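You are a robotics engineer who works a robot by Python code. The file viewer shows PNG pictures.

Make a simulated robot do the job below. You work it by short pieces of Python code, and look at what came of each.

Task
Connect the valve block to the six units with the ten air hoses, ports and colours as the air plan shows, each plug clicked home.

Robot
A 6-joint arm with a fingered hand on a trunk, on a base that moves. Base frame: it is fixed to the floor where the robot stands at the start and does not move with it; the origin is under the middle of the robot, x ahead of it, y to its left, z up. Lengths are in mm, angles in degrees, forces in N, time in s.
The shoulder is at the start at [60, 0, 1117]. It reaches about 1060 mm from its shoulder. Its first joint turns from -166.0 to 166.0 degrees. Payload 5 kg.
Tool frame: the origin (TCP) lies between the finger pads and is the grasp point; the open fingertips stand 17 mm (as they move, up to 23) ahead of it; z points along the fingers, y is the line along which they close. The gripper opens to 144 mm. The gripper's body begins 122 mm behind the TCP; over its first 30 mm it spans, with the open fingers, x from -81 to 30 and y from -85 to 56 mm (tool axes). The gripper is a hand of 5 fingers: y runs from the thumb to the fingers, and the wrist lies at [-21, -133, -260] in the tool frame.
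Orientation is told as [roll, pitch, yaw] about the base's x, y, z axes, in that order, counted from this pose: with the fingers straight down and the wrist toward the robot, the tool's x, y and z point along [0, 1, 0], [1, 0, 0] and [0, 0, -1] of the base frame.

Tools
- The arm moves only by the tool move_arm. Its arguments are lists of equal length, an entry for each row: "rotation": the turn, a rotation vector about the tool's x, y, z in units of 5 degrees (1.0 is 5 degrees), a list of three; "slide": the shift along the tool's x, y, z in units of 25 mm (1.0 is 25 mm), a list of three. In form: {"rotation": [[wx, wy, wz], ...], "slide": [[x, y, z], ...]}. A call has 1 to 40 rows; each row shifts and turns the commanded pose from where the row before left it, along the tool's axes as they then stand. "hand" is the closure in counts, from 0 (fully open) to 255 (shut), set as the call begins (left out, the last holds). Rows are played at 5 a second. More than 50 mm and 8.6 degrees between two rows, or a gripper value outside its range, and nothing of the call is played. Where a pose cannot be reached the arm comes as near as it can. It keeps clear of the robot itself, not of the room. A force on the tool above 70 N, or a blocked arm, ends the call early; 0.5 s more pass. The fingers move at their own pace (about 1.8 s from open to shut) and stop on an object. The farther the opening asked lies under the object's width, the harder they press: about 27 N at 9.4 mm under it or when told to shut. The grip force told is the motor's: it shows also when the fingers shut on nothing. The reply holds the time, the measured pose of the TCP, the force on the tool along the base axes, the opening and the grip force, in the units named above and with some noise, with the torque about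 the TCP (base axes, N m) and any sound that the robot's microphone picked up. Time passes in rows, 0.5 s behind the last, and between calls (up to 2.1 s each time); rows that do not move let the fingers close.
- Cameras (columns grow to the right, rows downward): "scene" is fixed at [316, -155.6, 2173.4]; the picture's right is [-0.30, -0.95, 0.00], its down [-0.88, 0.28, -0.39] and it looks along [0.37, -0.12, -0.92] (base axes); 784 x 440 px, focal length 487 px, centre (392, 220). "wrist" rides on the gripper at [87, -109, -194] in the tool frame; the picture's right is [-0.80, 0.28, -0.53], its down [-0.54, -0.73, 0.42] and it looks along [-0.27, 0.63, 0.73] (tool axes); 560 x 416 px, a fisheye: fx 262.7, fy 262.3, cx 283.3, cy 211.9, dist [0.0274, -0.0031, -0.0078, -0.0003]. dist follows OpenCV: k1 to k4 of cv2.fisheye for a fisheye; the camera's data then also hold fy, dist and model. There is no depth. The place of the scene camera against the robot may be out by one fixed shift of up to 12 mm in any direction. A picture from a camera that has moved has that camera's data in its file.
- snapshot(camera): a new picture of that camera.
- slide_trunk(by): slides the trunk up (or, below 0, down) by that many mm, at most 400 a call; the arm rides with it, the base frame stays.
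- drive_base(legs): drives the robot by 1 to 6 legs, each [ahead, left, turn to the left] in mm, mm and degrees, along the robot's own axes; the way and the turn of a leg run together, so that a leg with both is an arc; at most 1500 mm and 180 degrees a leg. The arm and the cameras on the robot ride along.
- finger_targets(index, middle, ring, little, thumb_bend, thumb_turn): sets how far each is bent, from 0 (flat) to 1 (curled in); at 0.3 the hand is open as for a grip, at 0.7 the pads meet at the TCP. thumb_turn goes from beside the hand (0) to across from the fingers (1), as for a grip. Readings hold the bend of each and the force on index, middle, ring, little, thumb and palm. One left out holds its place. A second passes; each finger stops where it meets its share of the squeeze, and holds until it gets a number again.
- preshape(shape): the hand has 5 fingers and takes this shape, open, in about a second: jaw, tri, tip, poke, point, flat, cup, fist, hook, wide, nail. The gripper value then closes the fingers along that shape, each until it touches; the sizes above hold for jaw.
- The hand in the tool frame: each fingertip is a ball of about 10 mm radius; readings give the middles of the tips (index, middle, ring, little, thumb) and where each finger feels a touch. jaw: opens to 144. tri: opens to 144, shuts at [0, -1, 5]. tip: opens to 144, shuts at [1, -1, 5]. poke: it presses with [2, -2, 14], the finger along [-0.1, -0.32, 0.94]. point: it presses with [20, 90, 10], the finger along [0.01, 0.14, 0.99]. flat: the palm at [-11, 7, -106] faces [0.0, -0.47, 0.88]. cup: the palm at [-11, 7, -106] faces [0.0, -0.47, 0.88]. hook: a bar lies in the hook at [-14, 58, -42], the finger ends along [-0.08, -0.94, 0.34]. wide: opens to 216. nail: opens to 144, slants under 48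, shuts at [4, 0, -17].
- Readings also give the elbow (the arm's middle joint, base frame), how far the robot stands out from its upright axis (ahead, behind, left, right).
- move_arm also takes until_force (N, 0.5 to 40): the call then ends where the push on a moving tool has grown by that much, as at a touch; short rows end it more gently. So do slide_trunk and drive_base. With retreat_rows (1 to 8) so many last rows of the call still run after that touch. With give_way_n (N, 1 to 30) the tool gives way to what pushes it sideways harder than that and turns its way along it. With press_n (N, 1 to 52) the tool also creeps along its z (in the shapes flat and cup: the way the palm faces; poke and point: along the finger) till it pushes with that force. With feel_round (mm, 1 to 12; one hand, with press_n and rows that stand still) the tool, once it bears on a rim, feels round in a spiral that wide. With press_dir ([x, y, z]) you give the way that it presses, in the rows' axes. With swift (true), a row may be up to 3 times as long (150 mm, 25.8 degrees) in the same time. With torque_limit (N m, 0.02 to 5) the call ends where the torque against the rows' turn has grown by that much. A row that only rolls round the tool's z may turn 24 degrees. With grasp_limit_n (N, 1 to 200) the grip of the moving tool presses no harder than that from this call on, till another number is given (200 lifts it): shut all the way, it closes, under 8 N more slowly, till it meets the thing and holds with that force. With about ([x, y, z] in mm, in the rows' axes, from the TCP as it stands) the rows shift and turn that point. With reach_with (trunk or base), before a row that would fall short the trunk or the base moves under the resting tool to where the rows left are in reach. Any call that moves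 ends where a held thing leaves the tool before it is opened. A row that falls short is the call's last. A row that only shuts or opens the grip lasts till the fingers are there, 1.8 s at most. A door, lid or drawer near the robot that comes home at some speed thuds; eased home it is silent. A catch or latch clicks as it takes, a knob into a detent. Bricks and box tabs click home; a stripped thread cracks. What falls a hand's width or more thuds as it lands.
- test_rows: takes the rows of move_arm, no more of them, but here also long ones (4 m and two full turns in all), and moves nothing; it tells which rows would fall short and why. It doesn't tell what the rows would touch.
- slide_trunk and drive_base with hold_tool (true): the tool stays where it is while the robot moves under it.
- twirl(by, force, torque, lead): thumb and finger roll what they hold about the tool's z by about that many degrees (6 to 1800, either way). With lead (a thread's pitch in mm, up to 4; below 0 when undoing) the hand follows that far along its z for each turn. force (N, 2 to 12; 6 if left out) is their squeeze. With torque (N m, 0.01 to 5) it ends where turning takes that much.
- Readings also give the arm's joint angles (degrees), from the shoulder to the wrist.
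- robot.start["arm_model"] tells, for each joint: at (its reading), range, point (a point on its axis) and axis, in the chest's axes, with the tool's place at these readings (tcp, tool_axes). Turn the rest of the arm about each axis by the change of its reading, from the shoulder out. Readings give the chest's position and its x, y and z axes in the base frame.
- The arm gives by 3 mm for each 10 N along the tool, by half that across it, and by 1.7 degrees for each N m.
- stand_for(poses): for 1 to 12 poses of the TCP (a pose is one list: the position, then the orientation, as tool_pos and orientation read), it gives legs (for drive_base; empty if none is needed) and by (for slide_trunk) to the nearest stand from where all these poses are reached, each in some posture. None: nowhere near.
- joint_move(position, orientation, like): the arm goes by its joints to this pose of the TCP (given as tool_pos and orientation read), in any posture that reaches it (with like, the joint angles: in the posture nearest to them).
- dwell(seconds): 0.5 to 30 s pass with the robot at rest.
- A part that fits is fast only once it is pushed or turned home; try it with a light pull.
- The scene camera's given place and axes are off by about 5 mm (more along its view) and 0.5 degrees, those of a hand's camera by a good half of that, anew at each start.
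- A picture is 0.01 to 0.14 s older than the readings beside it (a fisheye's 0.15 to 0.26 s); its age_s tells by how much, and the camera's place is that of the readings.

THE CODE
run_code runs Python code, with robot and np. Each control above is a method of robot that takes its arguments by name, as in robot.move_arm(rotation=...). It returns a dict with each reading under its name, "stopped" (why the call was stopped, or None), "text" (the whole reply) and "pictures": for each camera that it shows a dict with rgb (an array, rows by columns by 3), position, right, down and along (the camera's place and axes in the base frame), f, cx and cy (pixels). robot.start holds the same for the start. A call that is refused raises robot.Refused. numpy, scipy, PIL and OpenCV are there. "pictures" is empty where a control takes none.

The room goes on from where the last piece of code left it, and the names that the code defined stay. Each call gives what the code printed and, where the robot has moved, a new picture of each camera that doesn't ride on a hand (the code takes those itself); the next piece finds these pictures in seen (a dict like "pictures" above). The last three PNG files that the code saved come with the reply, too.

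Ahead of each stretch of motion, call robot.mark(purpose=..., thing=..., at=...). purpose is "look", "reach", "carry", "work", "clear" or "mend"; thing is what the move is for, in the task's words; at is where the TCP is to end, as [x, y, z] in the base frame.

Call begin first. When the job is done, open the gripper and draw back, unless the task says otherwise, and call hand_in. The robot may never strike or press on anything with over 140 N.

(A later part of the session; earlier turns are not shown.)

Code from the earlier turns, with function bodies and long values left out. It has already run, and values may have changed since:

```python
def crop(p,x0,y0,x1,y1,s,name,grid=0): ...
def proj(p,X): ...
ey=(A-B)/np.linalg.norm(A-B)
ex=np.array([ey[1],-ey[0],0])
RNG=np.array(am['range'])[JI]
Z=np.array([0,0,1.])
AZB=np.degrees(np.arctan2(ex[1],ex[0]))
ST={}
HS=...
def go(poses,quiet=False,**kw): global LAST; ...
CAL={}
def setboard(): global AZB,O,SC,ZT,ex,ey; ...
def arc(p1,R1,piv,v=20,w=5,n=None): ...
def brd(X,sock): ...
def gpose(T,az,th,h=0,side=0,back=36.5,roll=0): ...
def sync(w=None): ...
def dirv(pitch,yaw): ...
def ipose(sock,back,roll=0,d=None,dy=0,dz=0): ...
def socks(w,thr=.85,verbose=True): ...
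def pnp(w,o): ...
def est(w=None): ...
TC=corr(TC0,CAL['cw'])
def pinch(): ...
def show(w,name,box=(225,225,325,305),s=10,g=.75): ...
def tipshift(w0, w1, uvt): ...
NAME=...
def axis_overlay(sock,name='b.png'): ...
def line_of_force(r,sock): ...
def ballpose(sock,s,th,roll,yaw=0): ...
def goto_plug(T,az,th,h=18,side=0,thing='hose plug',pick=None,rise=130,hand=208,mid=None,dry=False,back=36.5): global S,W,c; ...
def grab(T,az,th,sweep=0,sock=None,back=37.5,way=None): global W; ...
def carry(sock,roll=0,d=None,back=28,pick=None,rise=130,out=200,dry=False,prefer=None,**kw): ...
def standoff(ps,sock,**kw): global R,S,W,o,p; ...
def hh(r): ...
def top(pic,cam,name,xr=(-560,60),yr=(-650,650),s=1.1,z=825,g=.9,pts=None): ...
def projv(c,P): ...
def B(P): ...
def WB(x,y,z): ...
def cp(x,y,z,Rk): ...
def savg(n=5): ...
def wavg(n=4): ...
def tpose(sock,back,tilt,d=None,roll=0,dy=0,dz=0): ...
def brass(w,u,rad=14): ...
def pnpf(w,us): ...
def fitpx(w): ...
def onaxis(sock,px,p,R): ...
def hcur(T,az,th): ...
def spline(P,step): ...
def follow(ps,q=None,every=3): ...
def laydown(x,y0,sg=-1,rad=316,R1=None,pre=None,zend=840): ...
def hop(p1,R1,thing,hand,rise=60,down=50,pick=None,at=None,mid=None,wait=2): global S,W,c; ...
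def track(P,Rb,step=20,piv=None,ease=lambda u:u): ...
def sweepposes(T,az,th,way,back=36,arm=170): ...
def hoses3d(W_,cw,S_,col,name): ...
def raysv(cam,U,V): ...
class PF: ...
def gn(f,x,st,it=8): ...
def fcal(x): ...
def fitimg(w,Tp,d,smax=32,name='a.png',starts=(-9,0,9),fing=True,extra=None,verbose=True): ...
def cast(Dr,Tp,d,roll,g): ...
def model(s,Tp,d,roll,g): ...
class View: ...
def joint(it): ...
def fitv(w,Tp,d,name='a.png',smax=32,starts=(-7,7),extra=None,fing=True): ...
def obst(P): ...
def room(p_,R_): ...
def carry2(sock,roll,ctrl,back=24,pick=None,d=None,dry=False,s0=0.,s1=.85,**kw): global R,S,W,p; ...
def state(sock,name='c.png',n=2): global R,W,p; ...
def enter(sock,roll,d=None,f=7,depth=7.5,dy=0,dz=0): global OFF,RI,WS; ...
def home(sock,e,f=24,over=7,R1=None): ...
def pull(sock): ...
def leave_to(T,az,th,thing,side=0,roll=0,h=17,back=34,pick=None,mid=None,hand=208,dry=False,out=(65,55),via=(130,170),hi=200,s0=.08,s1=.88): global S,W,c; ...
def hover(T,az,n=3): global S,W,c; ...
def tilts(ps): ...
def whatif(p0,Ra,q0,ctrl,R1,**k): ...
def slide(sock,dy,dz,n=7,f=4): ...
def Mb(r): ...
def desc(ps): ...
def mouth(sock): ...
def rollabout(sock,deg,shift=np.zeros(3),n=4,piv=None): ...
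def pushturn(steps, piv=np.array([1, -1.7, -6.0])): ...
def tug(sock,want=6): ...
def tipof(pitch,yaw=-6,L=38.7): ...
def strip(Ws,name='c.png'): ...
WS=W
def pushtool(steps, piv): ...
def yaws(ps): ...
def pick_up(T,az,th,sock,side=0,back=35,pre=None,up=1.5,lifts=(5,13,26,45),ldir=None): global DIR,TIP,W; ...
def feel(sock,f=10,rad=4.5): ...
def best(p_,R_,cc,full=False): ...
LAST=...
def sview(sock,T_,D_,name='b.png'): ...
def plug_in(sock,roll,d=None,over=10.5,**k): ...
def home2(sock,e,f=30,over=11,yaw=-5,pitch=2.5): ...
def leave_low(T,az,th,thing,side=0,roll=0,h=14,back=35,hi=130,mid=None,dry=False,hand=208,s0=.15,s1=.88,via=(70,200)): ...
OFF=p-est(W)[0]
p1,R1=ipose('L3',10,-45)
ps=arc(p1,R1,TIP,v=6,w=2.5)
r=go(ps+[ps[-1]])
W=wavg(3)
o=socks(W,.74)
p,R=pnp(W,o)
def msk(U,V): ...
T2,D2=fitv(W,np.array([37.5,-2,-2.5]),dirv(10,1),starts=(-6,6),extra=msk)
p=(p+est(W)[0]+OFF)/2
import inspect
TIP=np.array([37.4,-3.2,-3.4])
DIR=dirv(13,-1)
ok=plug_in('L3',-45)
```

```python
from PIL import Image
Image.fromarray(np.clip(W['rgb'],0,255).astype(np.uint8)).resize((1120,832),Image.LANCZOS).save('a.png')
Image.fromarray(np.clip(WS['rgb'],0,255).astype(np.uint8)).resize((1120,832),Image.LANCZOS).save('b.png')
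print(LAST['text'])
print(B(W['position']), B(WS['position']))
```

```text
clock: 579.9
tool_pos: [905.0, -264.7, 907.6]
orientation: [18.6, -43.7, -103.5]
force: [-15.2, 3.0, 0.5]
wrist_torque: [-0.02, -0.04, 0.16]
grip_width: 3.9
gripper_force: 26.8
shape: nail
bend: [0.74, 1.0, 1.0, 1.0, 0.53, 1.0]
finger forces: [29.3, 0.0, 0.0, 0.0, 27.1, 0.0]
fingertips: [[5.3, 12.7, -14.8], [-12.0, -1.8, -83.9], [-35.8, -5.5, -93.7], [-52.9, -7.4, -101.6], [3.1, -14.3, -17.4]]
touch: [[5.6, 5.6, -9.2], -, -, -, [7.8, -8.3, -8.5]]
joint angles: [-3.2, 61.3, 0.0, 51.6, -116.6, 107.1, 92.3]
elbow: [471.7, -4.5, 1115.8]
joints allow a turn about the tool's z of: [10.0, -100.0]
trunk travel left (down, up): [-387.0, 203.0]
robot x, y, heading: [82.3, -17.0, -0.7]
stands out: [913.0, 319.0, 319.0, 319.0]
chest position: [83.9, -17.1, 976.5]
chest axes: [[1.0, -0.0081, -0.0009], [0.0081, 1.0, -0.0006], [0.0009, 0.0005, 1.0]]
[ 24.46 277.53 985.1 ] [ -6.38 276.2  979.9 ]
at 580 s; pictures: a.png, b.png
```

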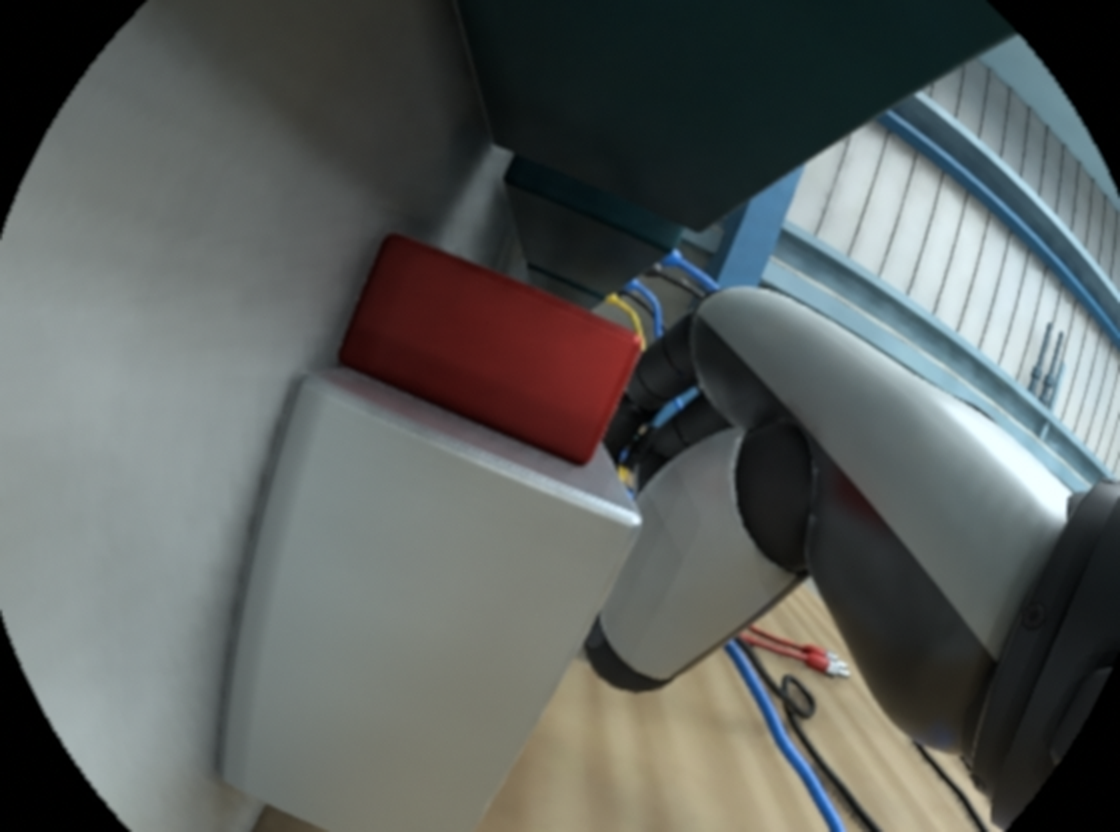

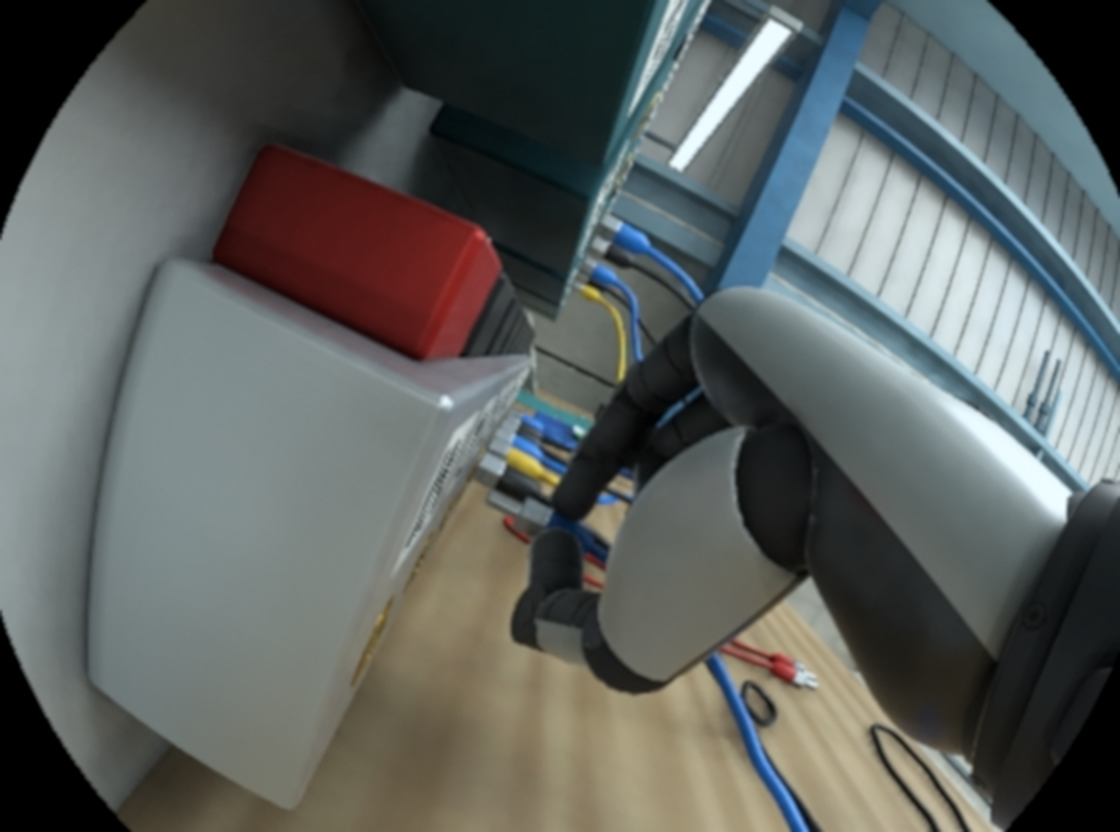

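```python
piv=TIP-DIR*38
for yaw in (0,-1.5,-2.8):
    ps=pushtool([(2.2,0.4,yaw/3),(4.4,.9,yaw*2/3),(6.6,1.4,yaw)],piv)
    pp,RR=ps[-1]
    print(yaw,B(pp+RR@np.array([87,-109,-194.])), B(ST['p']+ST['R']@np.array([87,-109,-194.])))
print(B(p+R@TIP), R@DIR, ex, Mb(LAST) if 'Mb' in globals() else None)
```

```text
0 [ 30.37 279.12 986.76] [ 28.62 278.33 986.39]
-1.5 [ 33.08 278.33 987.6 ] [ 28.62 278.33 986.39]
-2.8 [ 35.4  277.61 988.37] [ 28.62 278.33 986.39]
[ 21.07  64.72 915.85] [ 0.99 -0.16  0.06] [ 0.99 -0.15  0.  ] [-14. -43. 160.]
at 580 s; pictures: none, as the robot has not moved
```

```python
go(pushtool([(2.3,0.2,-.7),(4.6,.4,-1.4),(6.9,.6,-2.)],piv),until_force=15,quiet=True)
print(LAST['stopped'],LAST.get('heard'))
sn='snap' in str(LAST.get('heard',''))
e=state('L3'); print(mouth('L3'),LAST['finger forces'],LAST.get('touch'),B(W['position']))
if sn: print(pull('L3'))
```

```text
None snap
tip [28.    3.27  2.87] F [-16.7  -1.1   2.2] grip 4.3 27.3 [[4.0, 12.9, -14.0], [0.1, -14.7, -17.2]] heard snap shift [ 0.8 -5. ]
[-4. 86. 56.] [30.7, 0.0, 0.1, 0.0, 27.4, 0.0] [[0.7, 7.1, -8.4], None, None, None, [3.5, -7.3, -8.4]] [ 31.54 278.9  988.7 ]
pull 11.7
11.7
at 582 s; pictures: scene, c.png
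```

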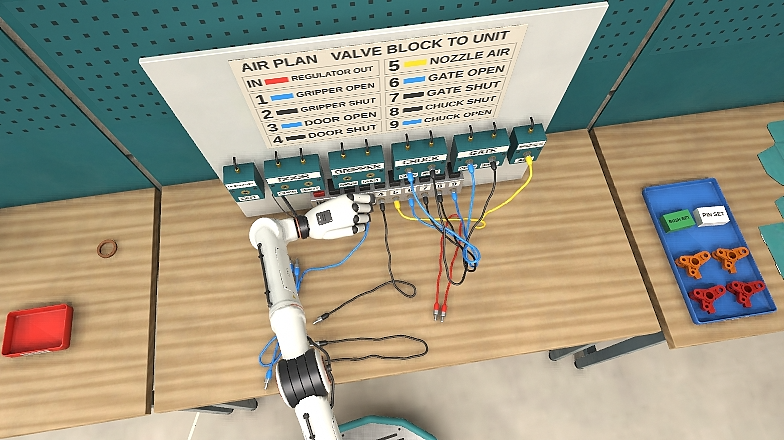

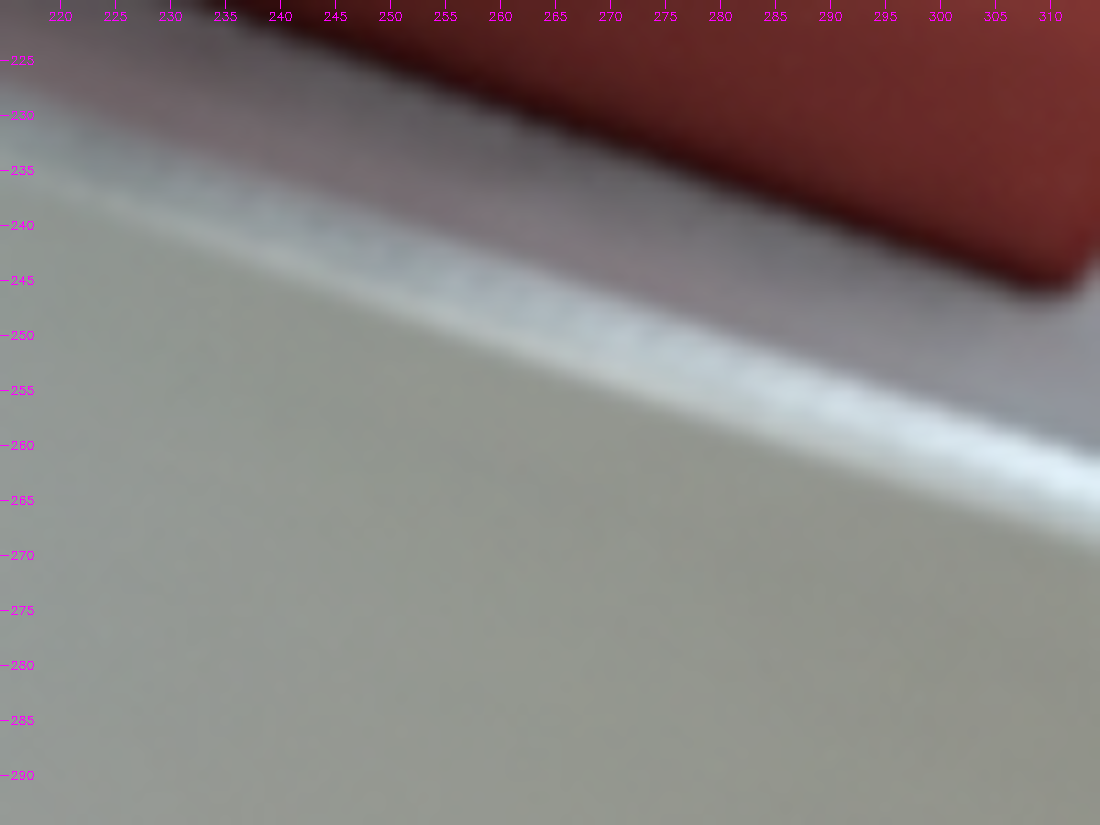

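```python
S=savg(8); top(S,SC,'a.png',(-520,30),(-250,560),1.6); top(S,SC,'b.png',(-500,-200),(150,480),3.6)
print(LAST['joint angles'], B(np.array(LAST['chest position'])))
```

```text
[-3.2, 62.1, 0.0, 50.2, -117.3, 108.1, 92.8] [-860.42  175.42  977.6 ]
at 582 s; pictures: a.png, b.png
```

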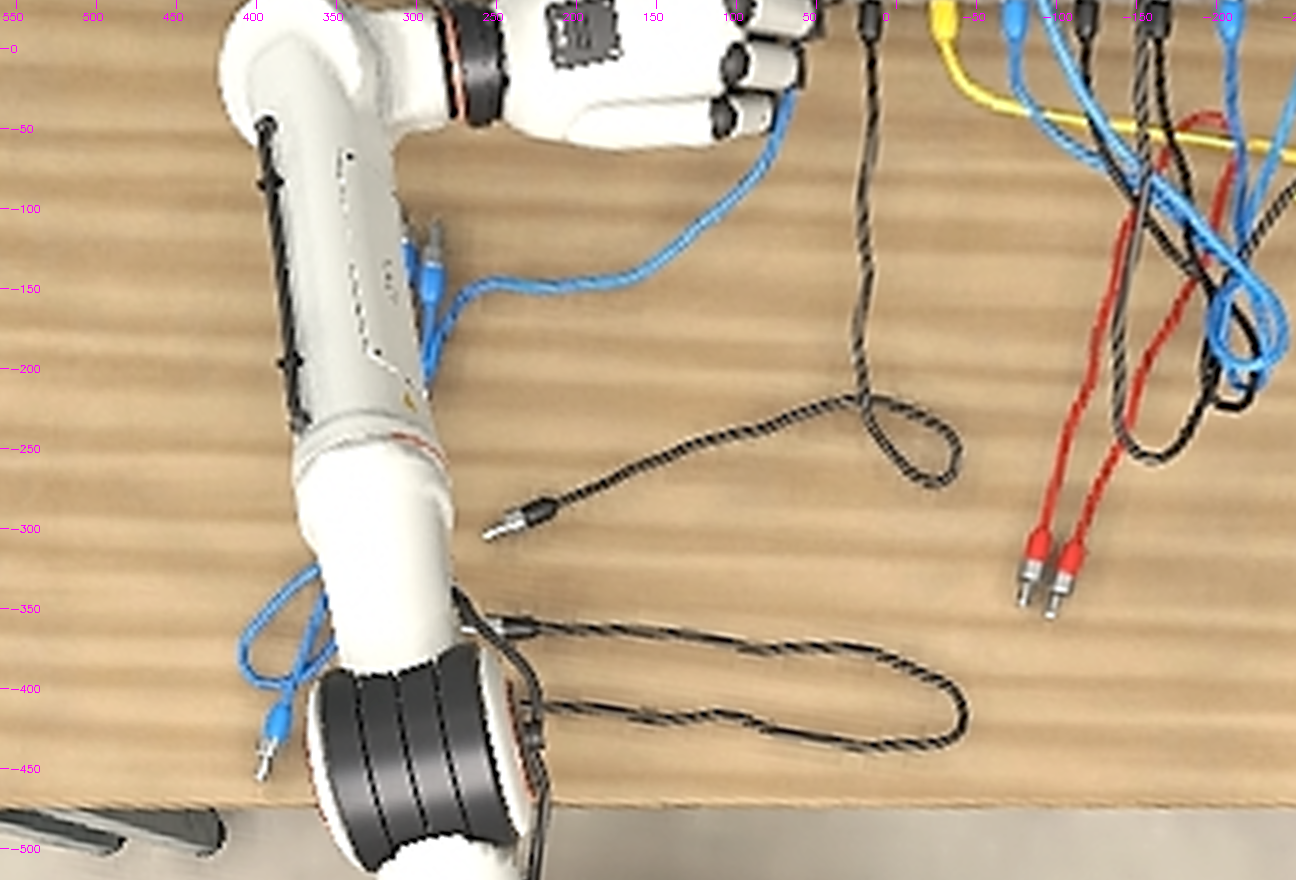

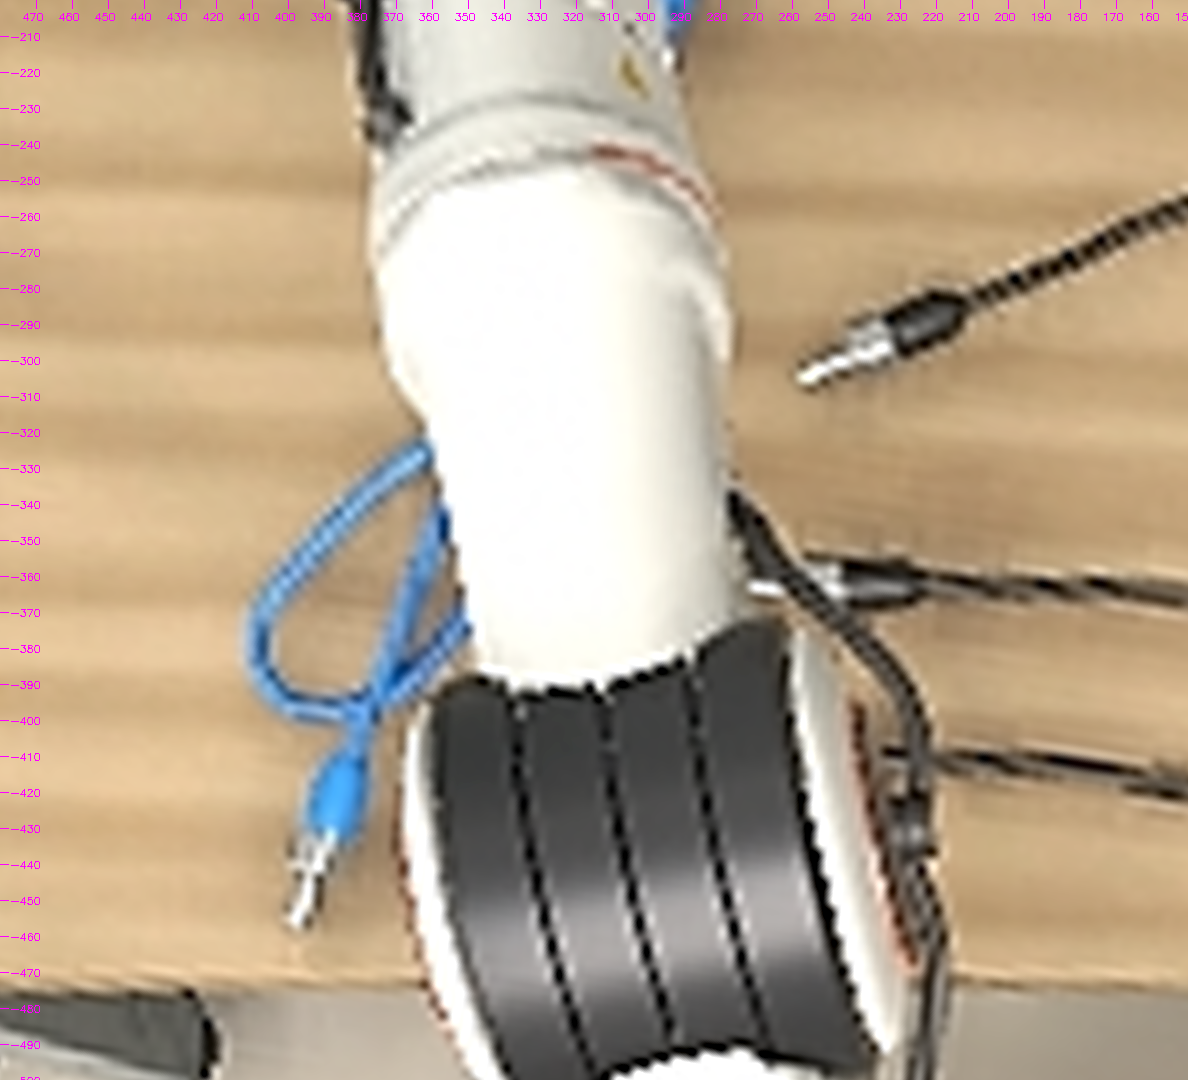

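```python
e_=est(); ST['p'],ST['R']=e_[0]+OFF-ex*2,e_[1]
T=WB(-362,272,828) if True else None
az=AZB+90
cc=np.array(LAST['chest position'])
for sd,ro in [(7,5),(11,0)]:
    print(best(*gpose(T,az,28,h=0,side=sd,back=35,roll=ro),cc,True))
print(RNG)
leave_low(T,az,28,'black hose plug',side=7,roll=5,h=16,dry=True)
```

```text
[23.0, 1.0, 138.0, 61.0, 37.0, -73.0]
[24.0, 0.0, 141.0, 73.0, 37.0, -86.0]
[[-164.  164.]
 [ -84.  118.]
 [   2.  147.]
 [-164.  164.]
 [-164.  164.]
 [-172.  172.]]
  end [ 23.  -1. 137.  57.  38. -68.] rows 25 clear (-3, 0, 10) margin 10 turn 139 of 108 max tilt 47
   [[-21, 57, 909], [-76, 69, 922], [-109, 80, 931], [-136, 91, 938], [-162, 103, 943], [-187, 117, 947], [-212, 132, 949], [-238, 148, 948], [-266, 168, 944], [-297, 190, 934], [-327, 214, 915], [-351, 234, 875], [-355, 238, 833]]
   cam [[19, 277, 987], [-2, 281, 991], [-33, 288, 1001], [-44, 287, 1018], [-53, 286, 1034]] [6, 16, 23, 27, 36, 46, 56, 67, 79, 93, 108, 125, 134, 138, 134, 131, 128, 125, 121, 112, 99, 84, 61, 33, 19]
at 582 s; pictures: none, as the robot has not moved
```

```python
leave_low(T,az,28,'black hose plug',side=7,roll=5,h=16)
```

```text
end [ 23.  -1. 137.  57.  38. -68.] rows 25 clear (-3, 0, 10) margin 10 turn 139 of 108 max tilt 47
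   [[-21, 57, 909], [-76, 69, 922], [-109, 80, 931], [-136, 91, 938], [-162, 103, 943], [-187, 117, 947], [-212, 132, 949], [-238, 148, 948], [-266, 168, 944], [-297, 190, 934], [-327, 214, 915], [-351, 234, 875], [-355, 238, 833]]
   cam [[19, 277, 987], [-2, 281, 991], [-33, 288, 1001], [-44, 287, 1018], [-53, 286, 1034]] [6, 16, 23, 27, 36, 46, 56, 67, 79, 93, 108, 125, 134, 138, 134, 131, 128, 125, 121, 112, 99, 84, 61, 33, 19]
  test: every row is in reach
t 590.4 stop None p [594.5, -29.3, 830.2] F [0.4, 0.6, -0.7] w 26.3 0.0 q [22, -1, 138, 59, 38, -71] tr 977.0 {"joints allow a turn about the tool's z of": [10.0, -90.0]}
   meas-cmd [-1.52  2.49 -2.71] [ 0.01 -0.61 -0.11]
at 590 s; pictures: scene, a.png, b.png, c.png
```

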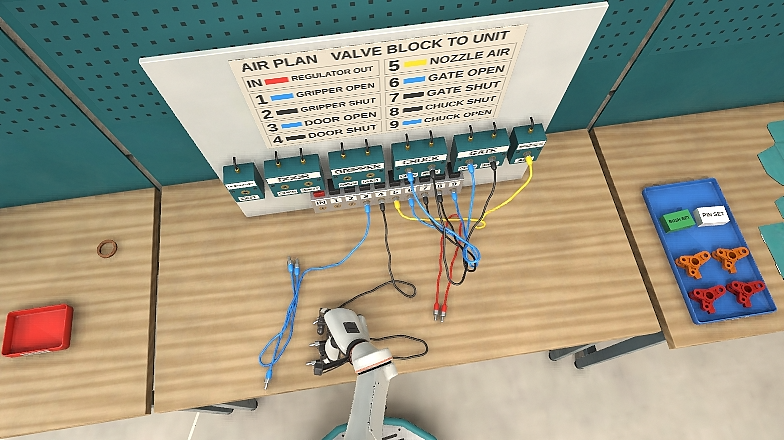

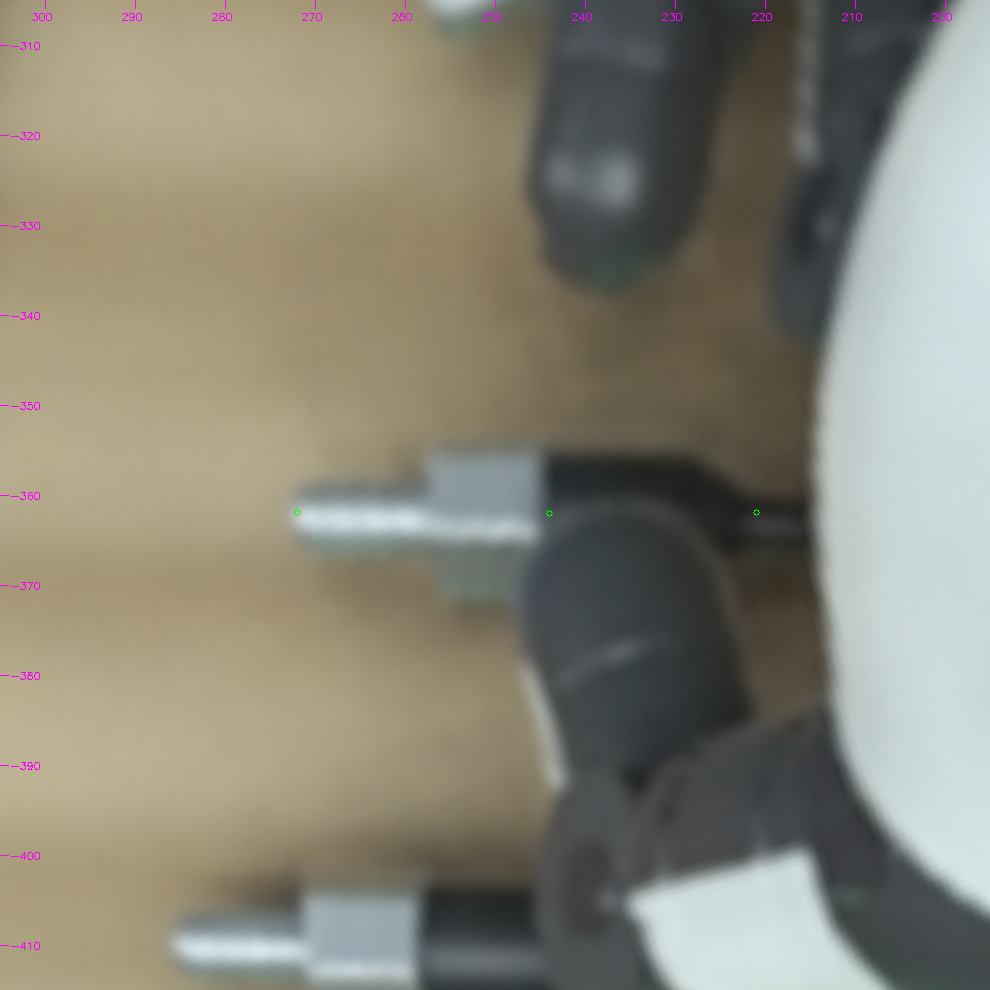

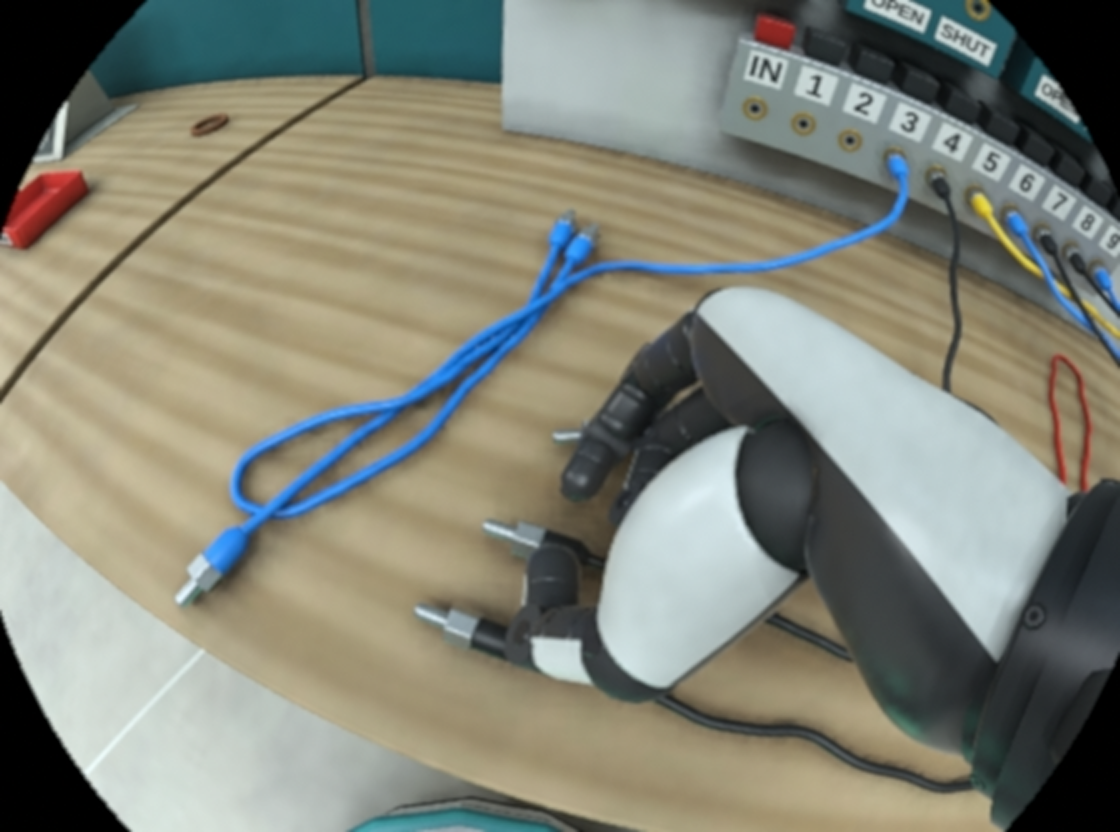

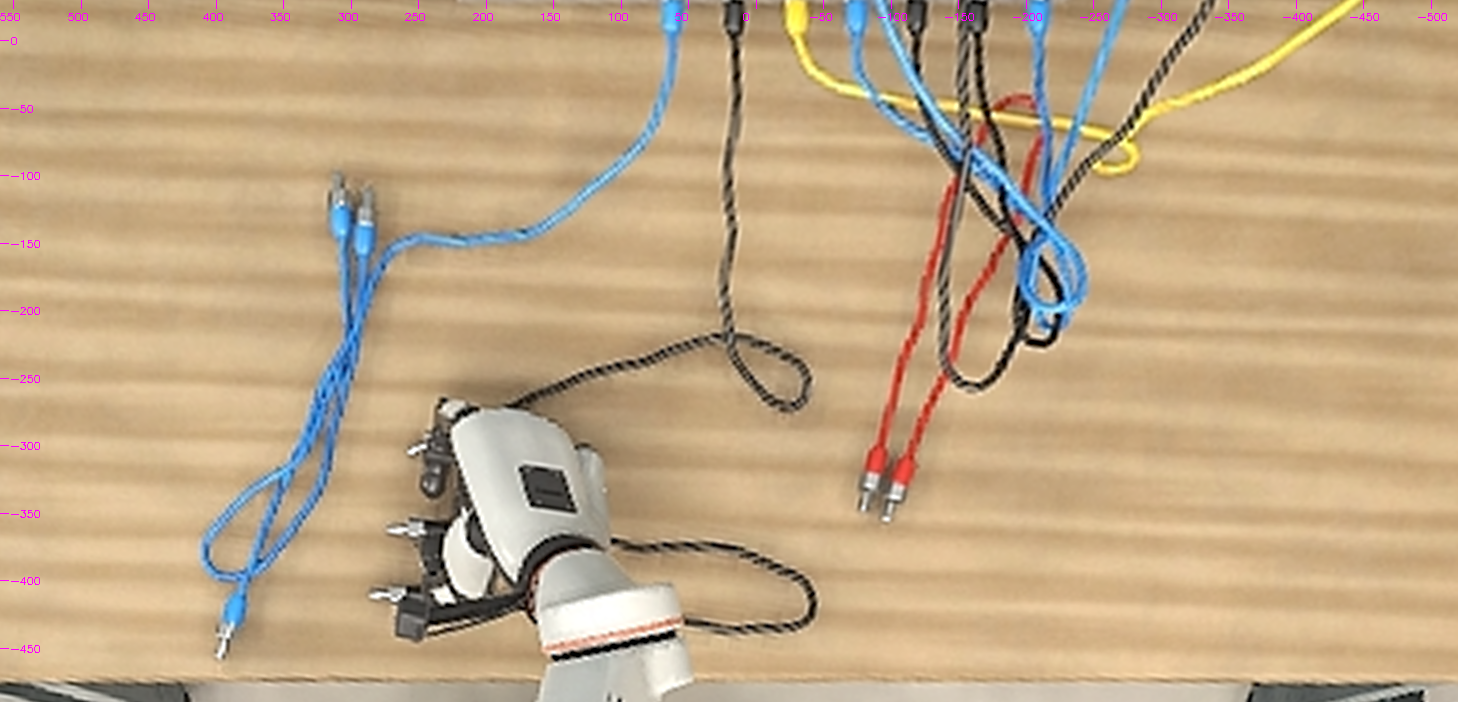

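```python
T=WB(-362.7,272.3,828); az=AZB+90
pre=[gpose(T,az,28,h,s,35,ro) for h,s,ro in [(10,4,7),(6.5,5.5,7),(4.5,9,5),(3.5,12,2)]]
ok=pick_up(T,az,28,'L2',side=12,back=35,pre=pre); print(ok)
```

```text
touch h -0.0 [-0.5, -0.1, 1.3] None True
shut 7.7 5.6 [[5.5, 12.5, -15.2], [3.0, -18.0, -17.1]] [[6.3, 5.4, -9.9], None, None, None, [1.2, -10.0, -11.9]]
DOUBTFUL GRIP
False
at 594 s; pictures: scene, b.png
```

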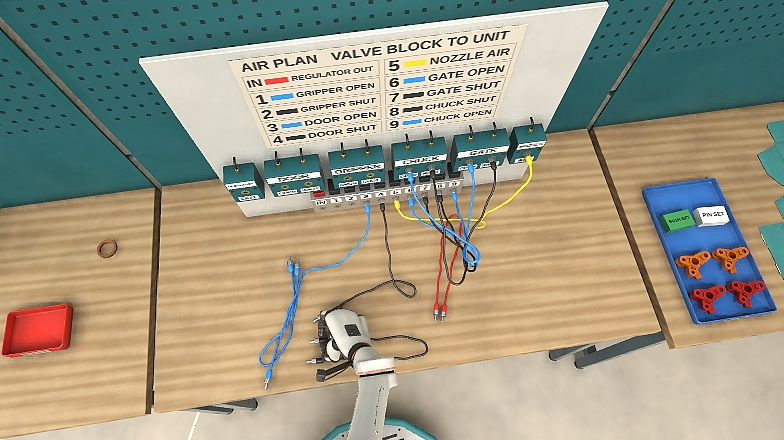

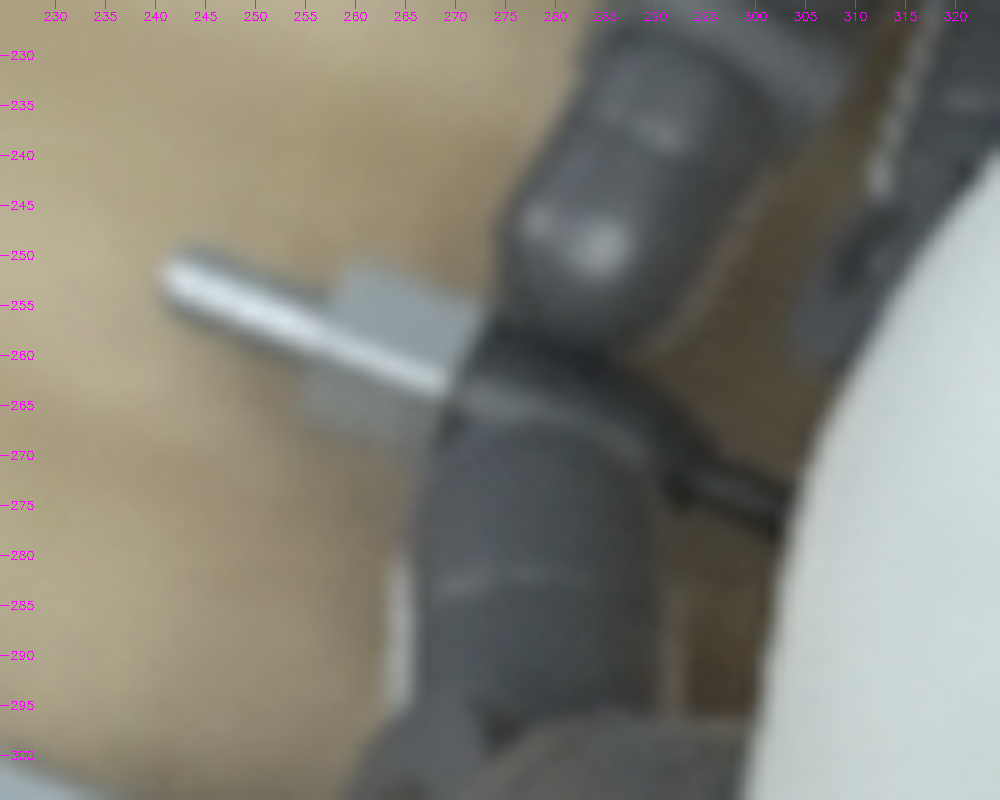

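```python
def lift_on(sock,lifts=(0,4,12,26,45),ldir=None):
    global W,TIP,DIR
    robot.mark(purpose='carry',thing='hose plug to '+NAME[sock],at=(CAL['P'][sock]-20*ex).round().tolist())
    p0=ST['p'].copy(); R_=ST['R']; d=Z if ldir is None else Z+ldir
    r=go([(p0+d*h,R_) for h in lifts],hand=255); print(np.array(r['fingertips'])[[0,4]].tolist(),r['finger forces'],r.get('touch'))
    W=wavg(1); sync(W); show(W,'c.png',(230,230,320,295),12)
    TIP,DIR=fitv(W,np.array([39,-2,1.]),dirv(17,0),starts=(-6,6)); print(TIP,DIR); return not LAST['stopped']
lift_on('L2')
```

```text
t 595.5 stop None p [601.0, -31.0, 863.0] F [-0.3, 0.4, 0.0] w 4.7 11.9 q [23, -6, 139, 60, 39, -72] tr 977.0 {'touch': [[4.3, 5.0, -9.2], None, None, None, [3.3, -10.2, -9.2]], "joints allow a turn about the tool's z of": [10.0, -90.0]}
   meas-cmd [ 1.39  0.82 -0.1 ] [-0.22  0.06 -0.09]
[[4.9, 11.0, -14.5], [2.7, -16.2, -18.1]] [14.6, 0.0, 0.1, 0.0, 14.2, 0.0] [[4.3, 5.0, -9.2], None, None, None, [3.3, -10.2, -9.2]]
  rms 5.77 tip [37.6 -1.7 -0.1] pitch 17.9 yaw 1.0 pinch at 37.2
  rms 5.79 tip [37.4 -1.5  0.3] pitch 17.3 yaw 0.7 pinch at 37.1
  rms 5.80 tip [37.9 -1.9 -0.6] pitch 18.2 yaw 1.5 pinch at 37.2
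[37.62 -1.7  -0.09] [0.95 0.02 0.31]
at 595 s; pictures: scene, c.png, a.png
```

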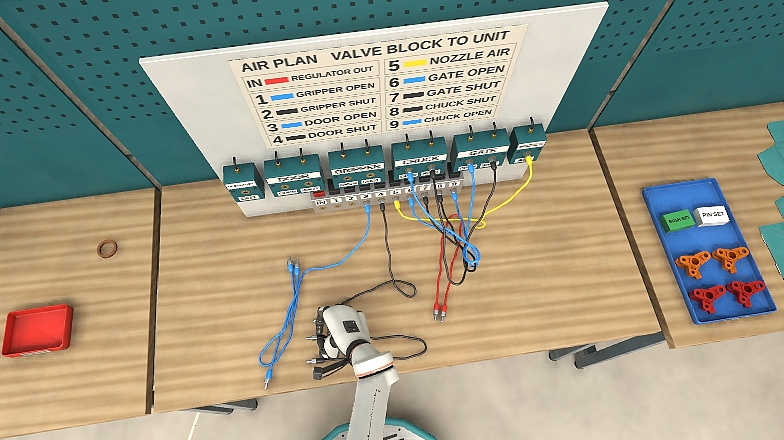

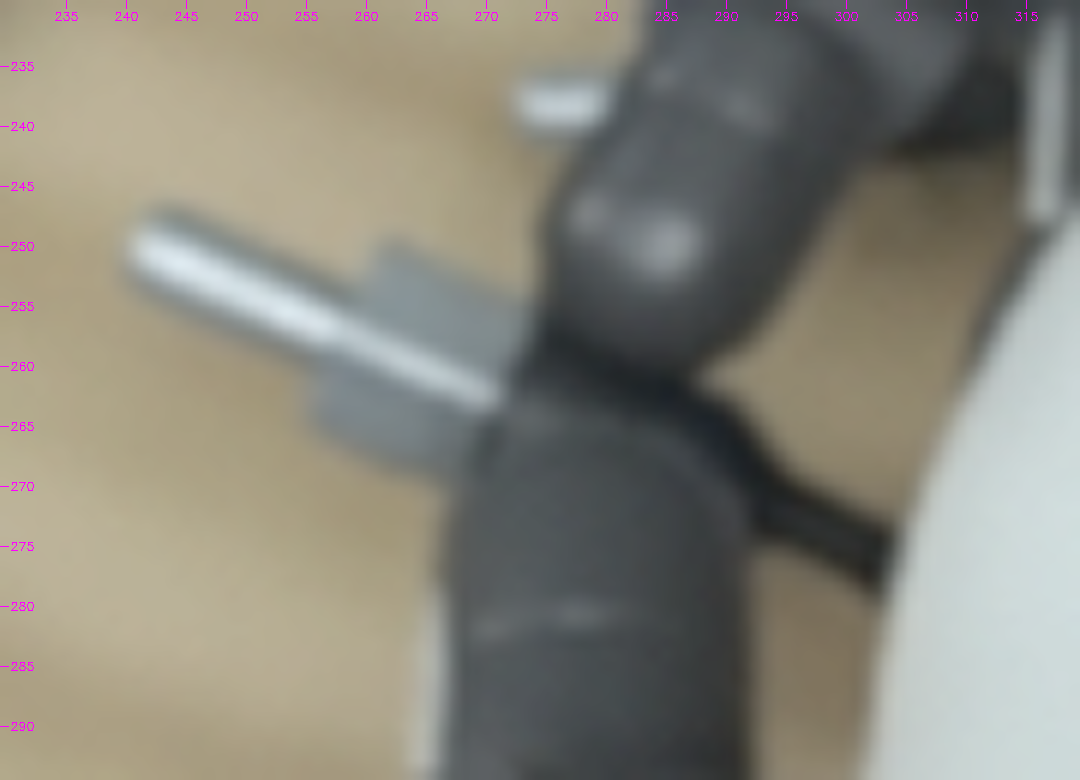

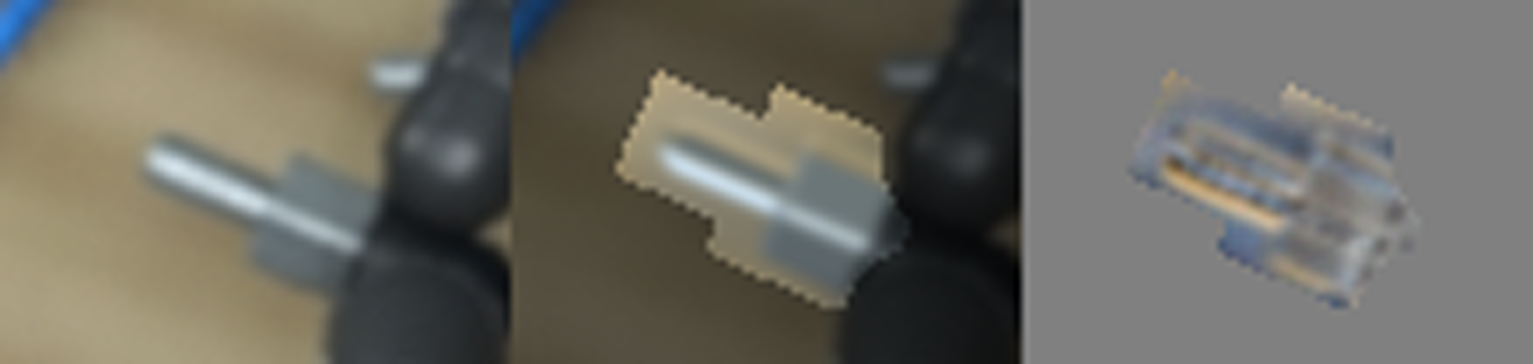

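```python
d=dirv(15,0)
for ro in (-43,-45):
    pp,RR=ipose('L2',-24,ro,d); print(ro,room(pp,RR),B(pp+RR@HS[0,:3]),best(pp,RR,cc,True))
carry2('L2',-45,lambda p0,p1:[p0+Z*60+ex*20,p1-ex*170+Z*35,p1-ex*70+Z*5],pick=lambda q:q[4]>0,d=d,dry=True)
```

```text
-43 [11. 48. 41. 32. 17. 59. 14. 76. 53. 24.  1.  6.  8.] [ 21.42 318.15 987.54] [-6.0, 61.0, 51.0, -115.0, 108.0, 89.0]
-45 [11. 51. 44. 31. 16. 58. 13. 76. 53. 24.  1.  6.  8.] [ 21.42 320.57 980.07] [-6.0, 61.0, 51.0, -118.0, 109.0, 89.0]
  end [  -8.   53.   67. -117.  109.   96.] rows 24 clear (34, 198, 0) margin 9 turn 146 of 104 max tilt 47
  home [  -7.   62.   51. -118.  109.   88.] True [[-347, 238, 872], [-329, 223, 894], [-305, 202, 908], [-280, 180, 917], [-258, 162, 921], [-236, 147, 924], [-215, 135, 924], [-195, 124, 924], [-173, 114, 922], [-149, 107, 920], [-121, 101, 916], [-73, 97, 910]]
NOT MOVED
at 595 s; pictures: none, as the robot has not moved
```

```python
carry2('L2',-45,lambda p0,p1:[p0+Z*60+ex*20,p1-ex*170+Z*35,p1-ex*70+Z*5],pick=lambda q:q[4]>0,d=d,hand=255)
print(brd(p+R@TIP,'L2'), p-est(W)[0])
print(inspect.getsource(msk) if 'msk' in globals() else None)
```

```text
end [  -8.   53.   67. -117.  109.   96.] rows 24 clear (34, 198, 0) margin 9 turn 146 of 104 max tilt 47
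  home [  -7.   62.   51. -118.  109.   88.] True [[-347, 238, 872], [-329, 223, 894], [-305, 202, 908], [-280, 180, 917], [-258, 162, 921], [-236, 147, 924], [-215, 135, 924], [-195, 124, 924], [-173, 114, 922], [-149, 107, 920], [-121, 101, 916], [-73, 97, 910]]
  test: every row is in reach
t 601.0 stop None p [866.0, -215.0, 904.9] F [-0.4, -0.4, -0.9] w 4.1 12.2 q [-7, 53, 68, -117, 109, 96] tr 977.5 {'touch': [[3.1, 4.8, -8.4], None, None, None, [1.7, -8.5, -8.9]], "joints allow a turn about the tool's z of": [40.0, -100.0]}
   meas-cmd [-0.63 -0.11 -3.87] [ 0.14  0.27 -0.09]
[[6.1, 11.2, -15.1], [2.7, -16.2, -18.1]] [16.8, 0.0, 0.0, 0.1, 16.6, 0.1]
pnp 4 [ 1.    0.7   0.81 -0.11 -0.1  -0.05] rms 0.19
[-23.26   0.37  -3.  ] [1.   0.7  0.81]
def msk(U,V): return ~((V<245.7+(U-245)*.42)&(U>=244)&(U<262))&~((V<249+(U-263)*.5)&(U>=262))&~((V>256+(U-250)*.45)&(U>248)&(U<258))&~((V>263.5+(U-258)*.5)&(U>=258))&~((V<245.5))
at 601 s; pictures: scene, b.png, c.png
```

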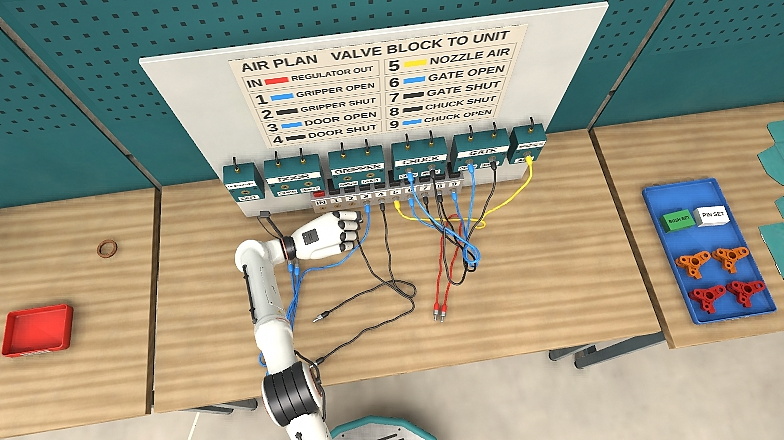

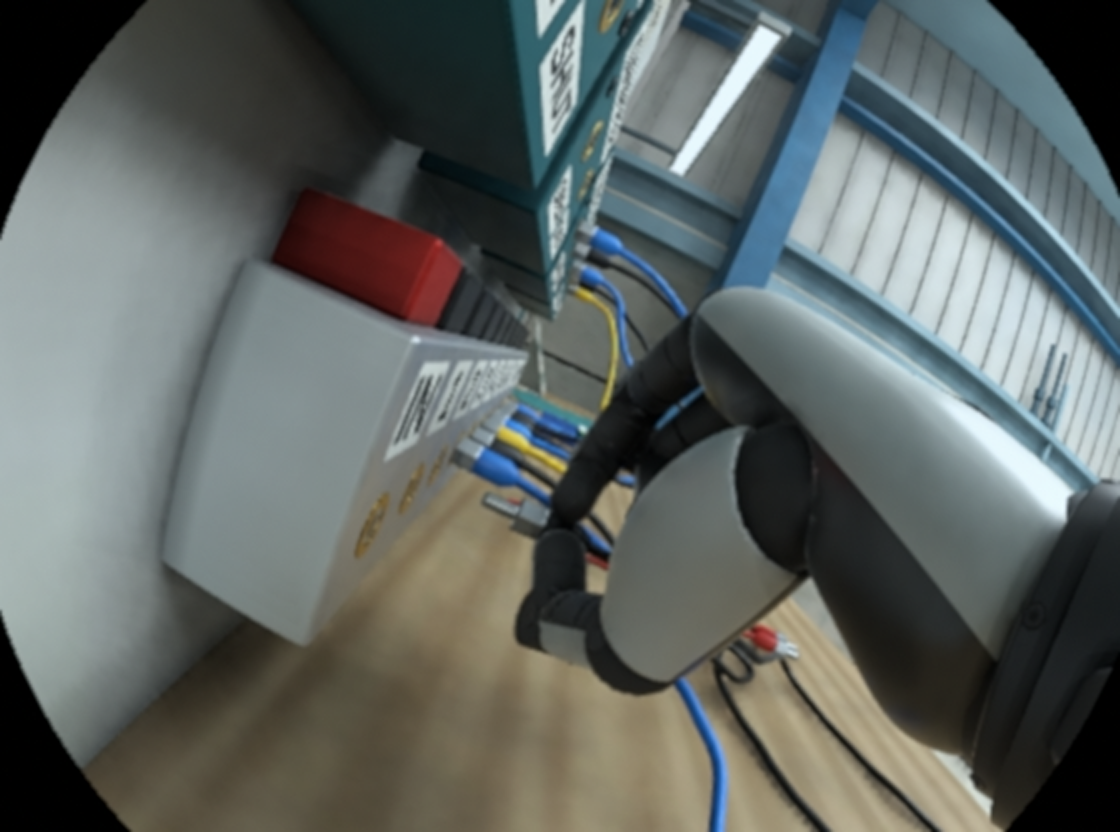

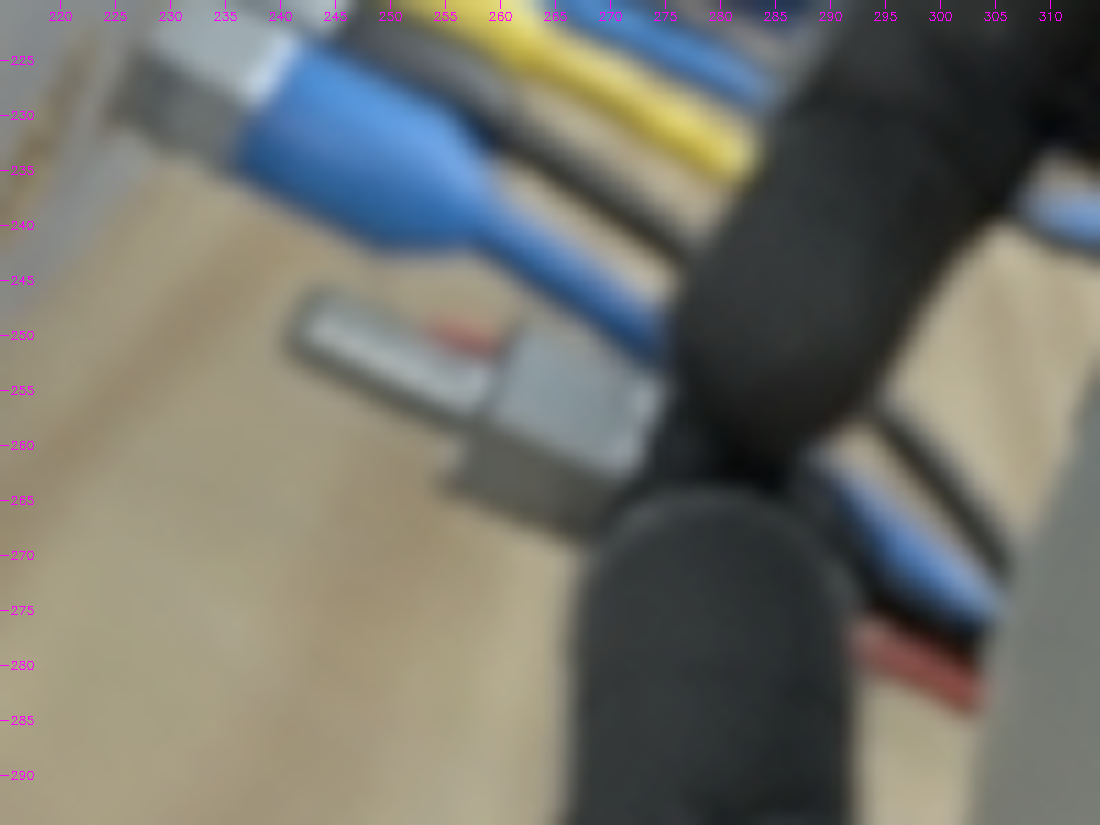

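```python
def msk2(U,V): return ~((V<244.5))&~((U>251.5)&(U<262)&(V<248.3+(U-251)*.42))&~((U>=262)&(V<245+(U-262)*.65))
T1,D1=TIP.copy(),DIR.copy()
T2,D2=fitv(W,TIP,DIR,starts=(-6,6),extra=msk2); print(T2,D2)
for t in (T1,T2): print(brd(p+R@t,'L2'),proj(TC,t))
ray=(T1-TC['position']); ray/=np.linalg.norm(ray); print(ray,(R@ray)@ex,(R@ray)@ey,(R@ray)[2])
```

```text
rms 5.77 tip [38.2 -3.2 -0.7] pitch 13.3 yaw -1.1 pinch at 36.5
  rms 5.78 tip [39.2 -4.7 -3.4] pitch 8.1 yaw -3.7 pinch at 36.4
  rms 5.81 tip [37.8 -2.8 -0. ] pitch 14.7 yaw 0.2 pinch at 36.5
[38.49 -3.65 -1.53] [ 0.98 -0.03  0.2 ]
[-23.26   0.37  -3.  ] [241.63 247.07]
[-22.78   2.88  -3.24] [240.61 247.83]
[-0.21  0.48  0.85] 0.0177448697978044 -0.9581183341720639 -0.2858222827548749
at 601 s; pictures: a.png
```

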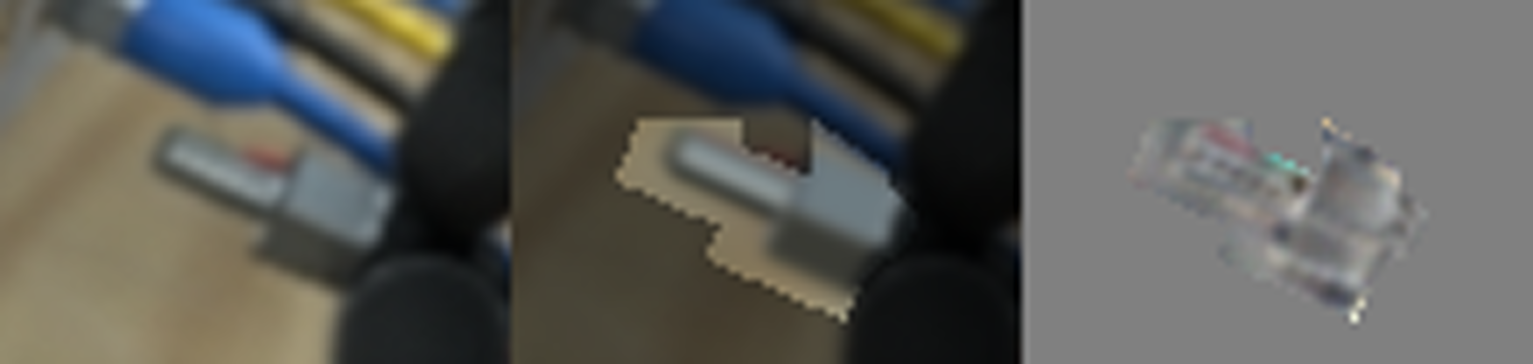

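```python
TIP=T2+2.3*ray; DIR=dirv(15.5,0)
ok=plug_in('L2',-45,over=11.5); print(ok,B(W['position']))
```

```text
None
tip [6.49 0.21 1.3 ] F [-3.7 -1.8 -0.3] grip 4.2 23.1 [[5.2, 11.0, -14.6], [2.7, -16.2, -18.1]] heard None shift [1.  0.1]
[ 41. -90.  53.]
None
tip [24.2  -0.32  3.22] F [-22.1   1.7  -0.4] grip 3.8 27.3 [[3.9, 12.2, -14.5], [-2.3, -16.4, -18.9]] heard snap shift [0.6 1.1]
[-16.  27. -14.] [28.4, 0.0, 0.0, 0.0, 29.0, 0.1] [[-0.6, 4.1, -7.9], None, None, None, [1.5, -8.8, -10.0]]
pull 9.0
True [ 18.86 321.99 985.3 ]
at 607 s; pictures: scene, c.png
```

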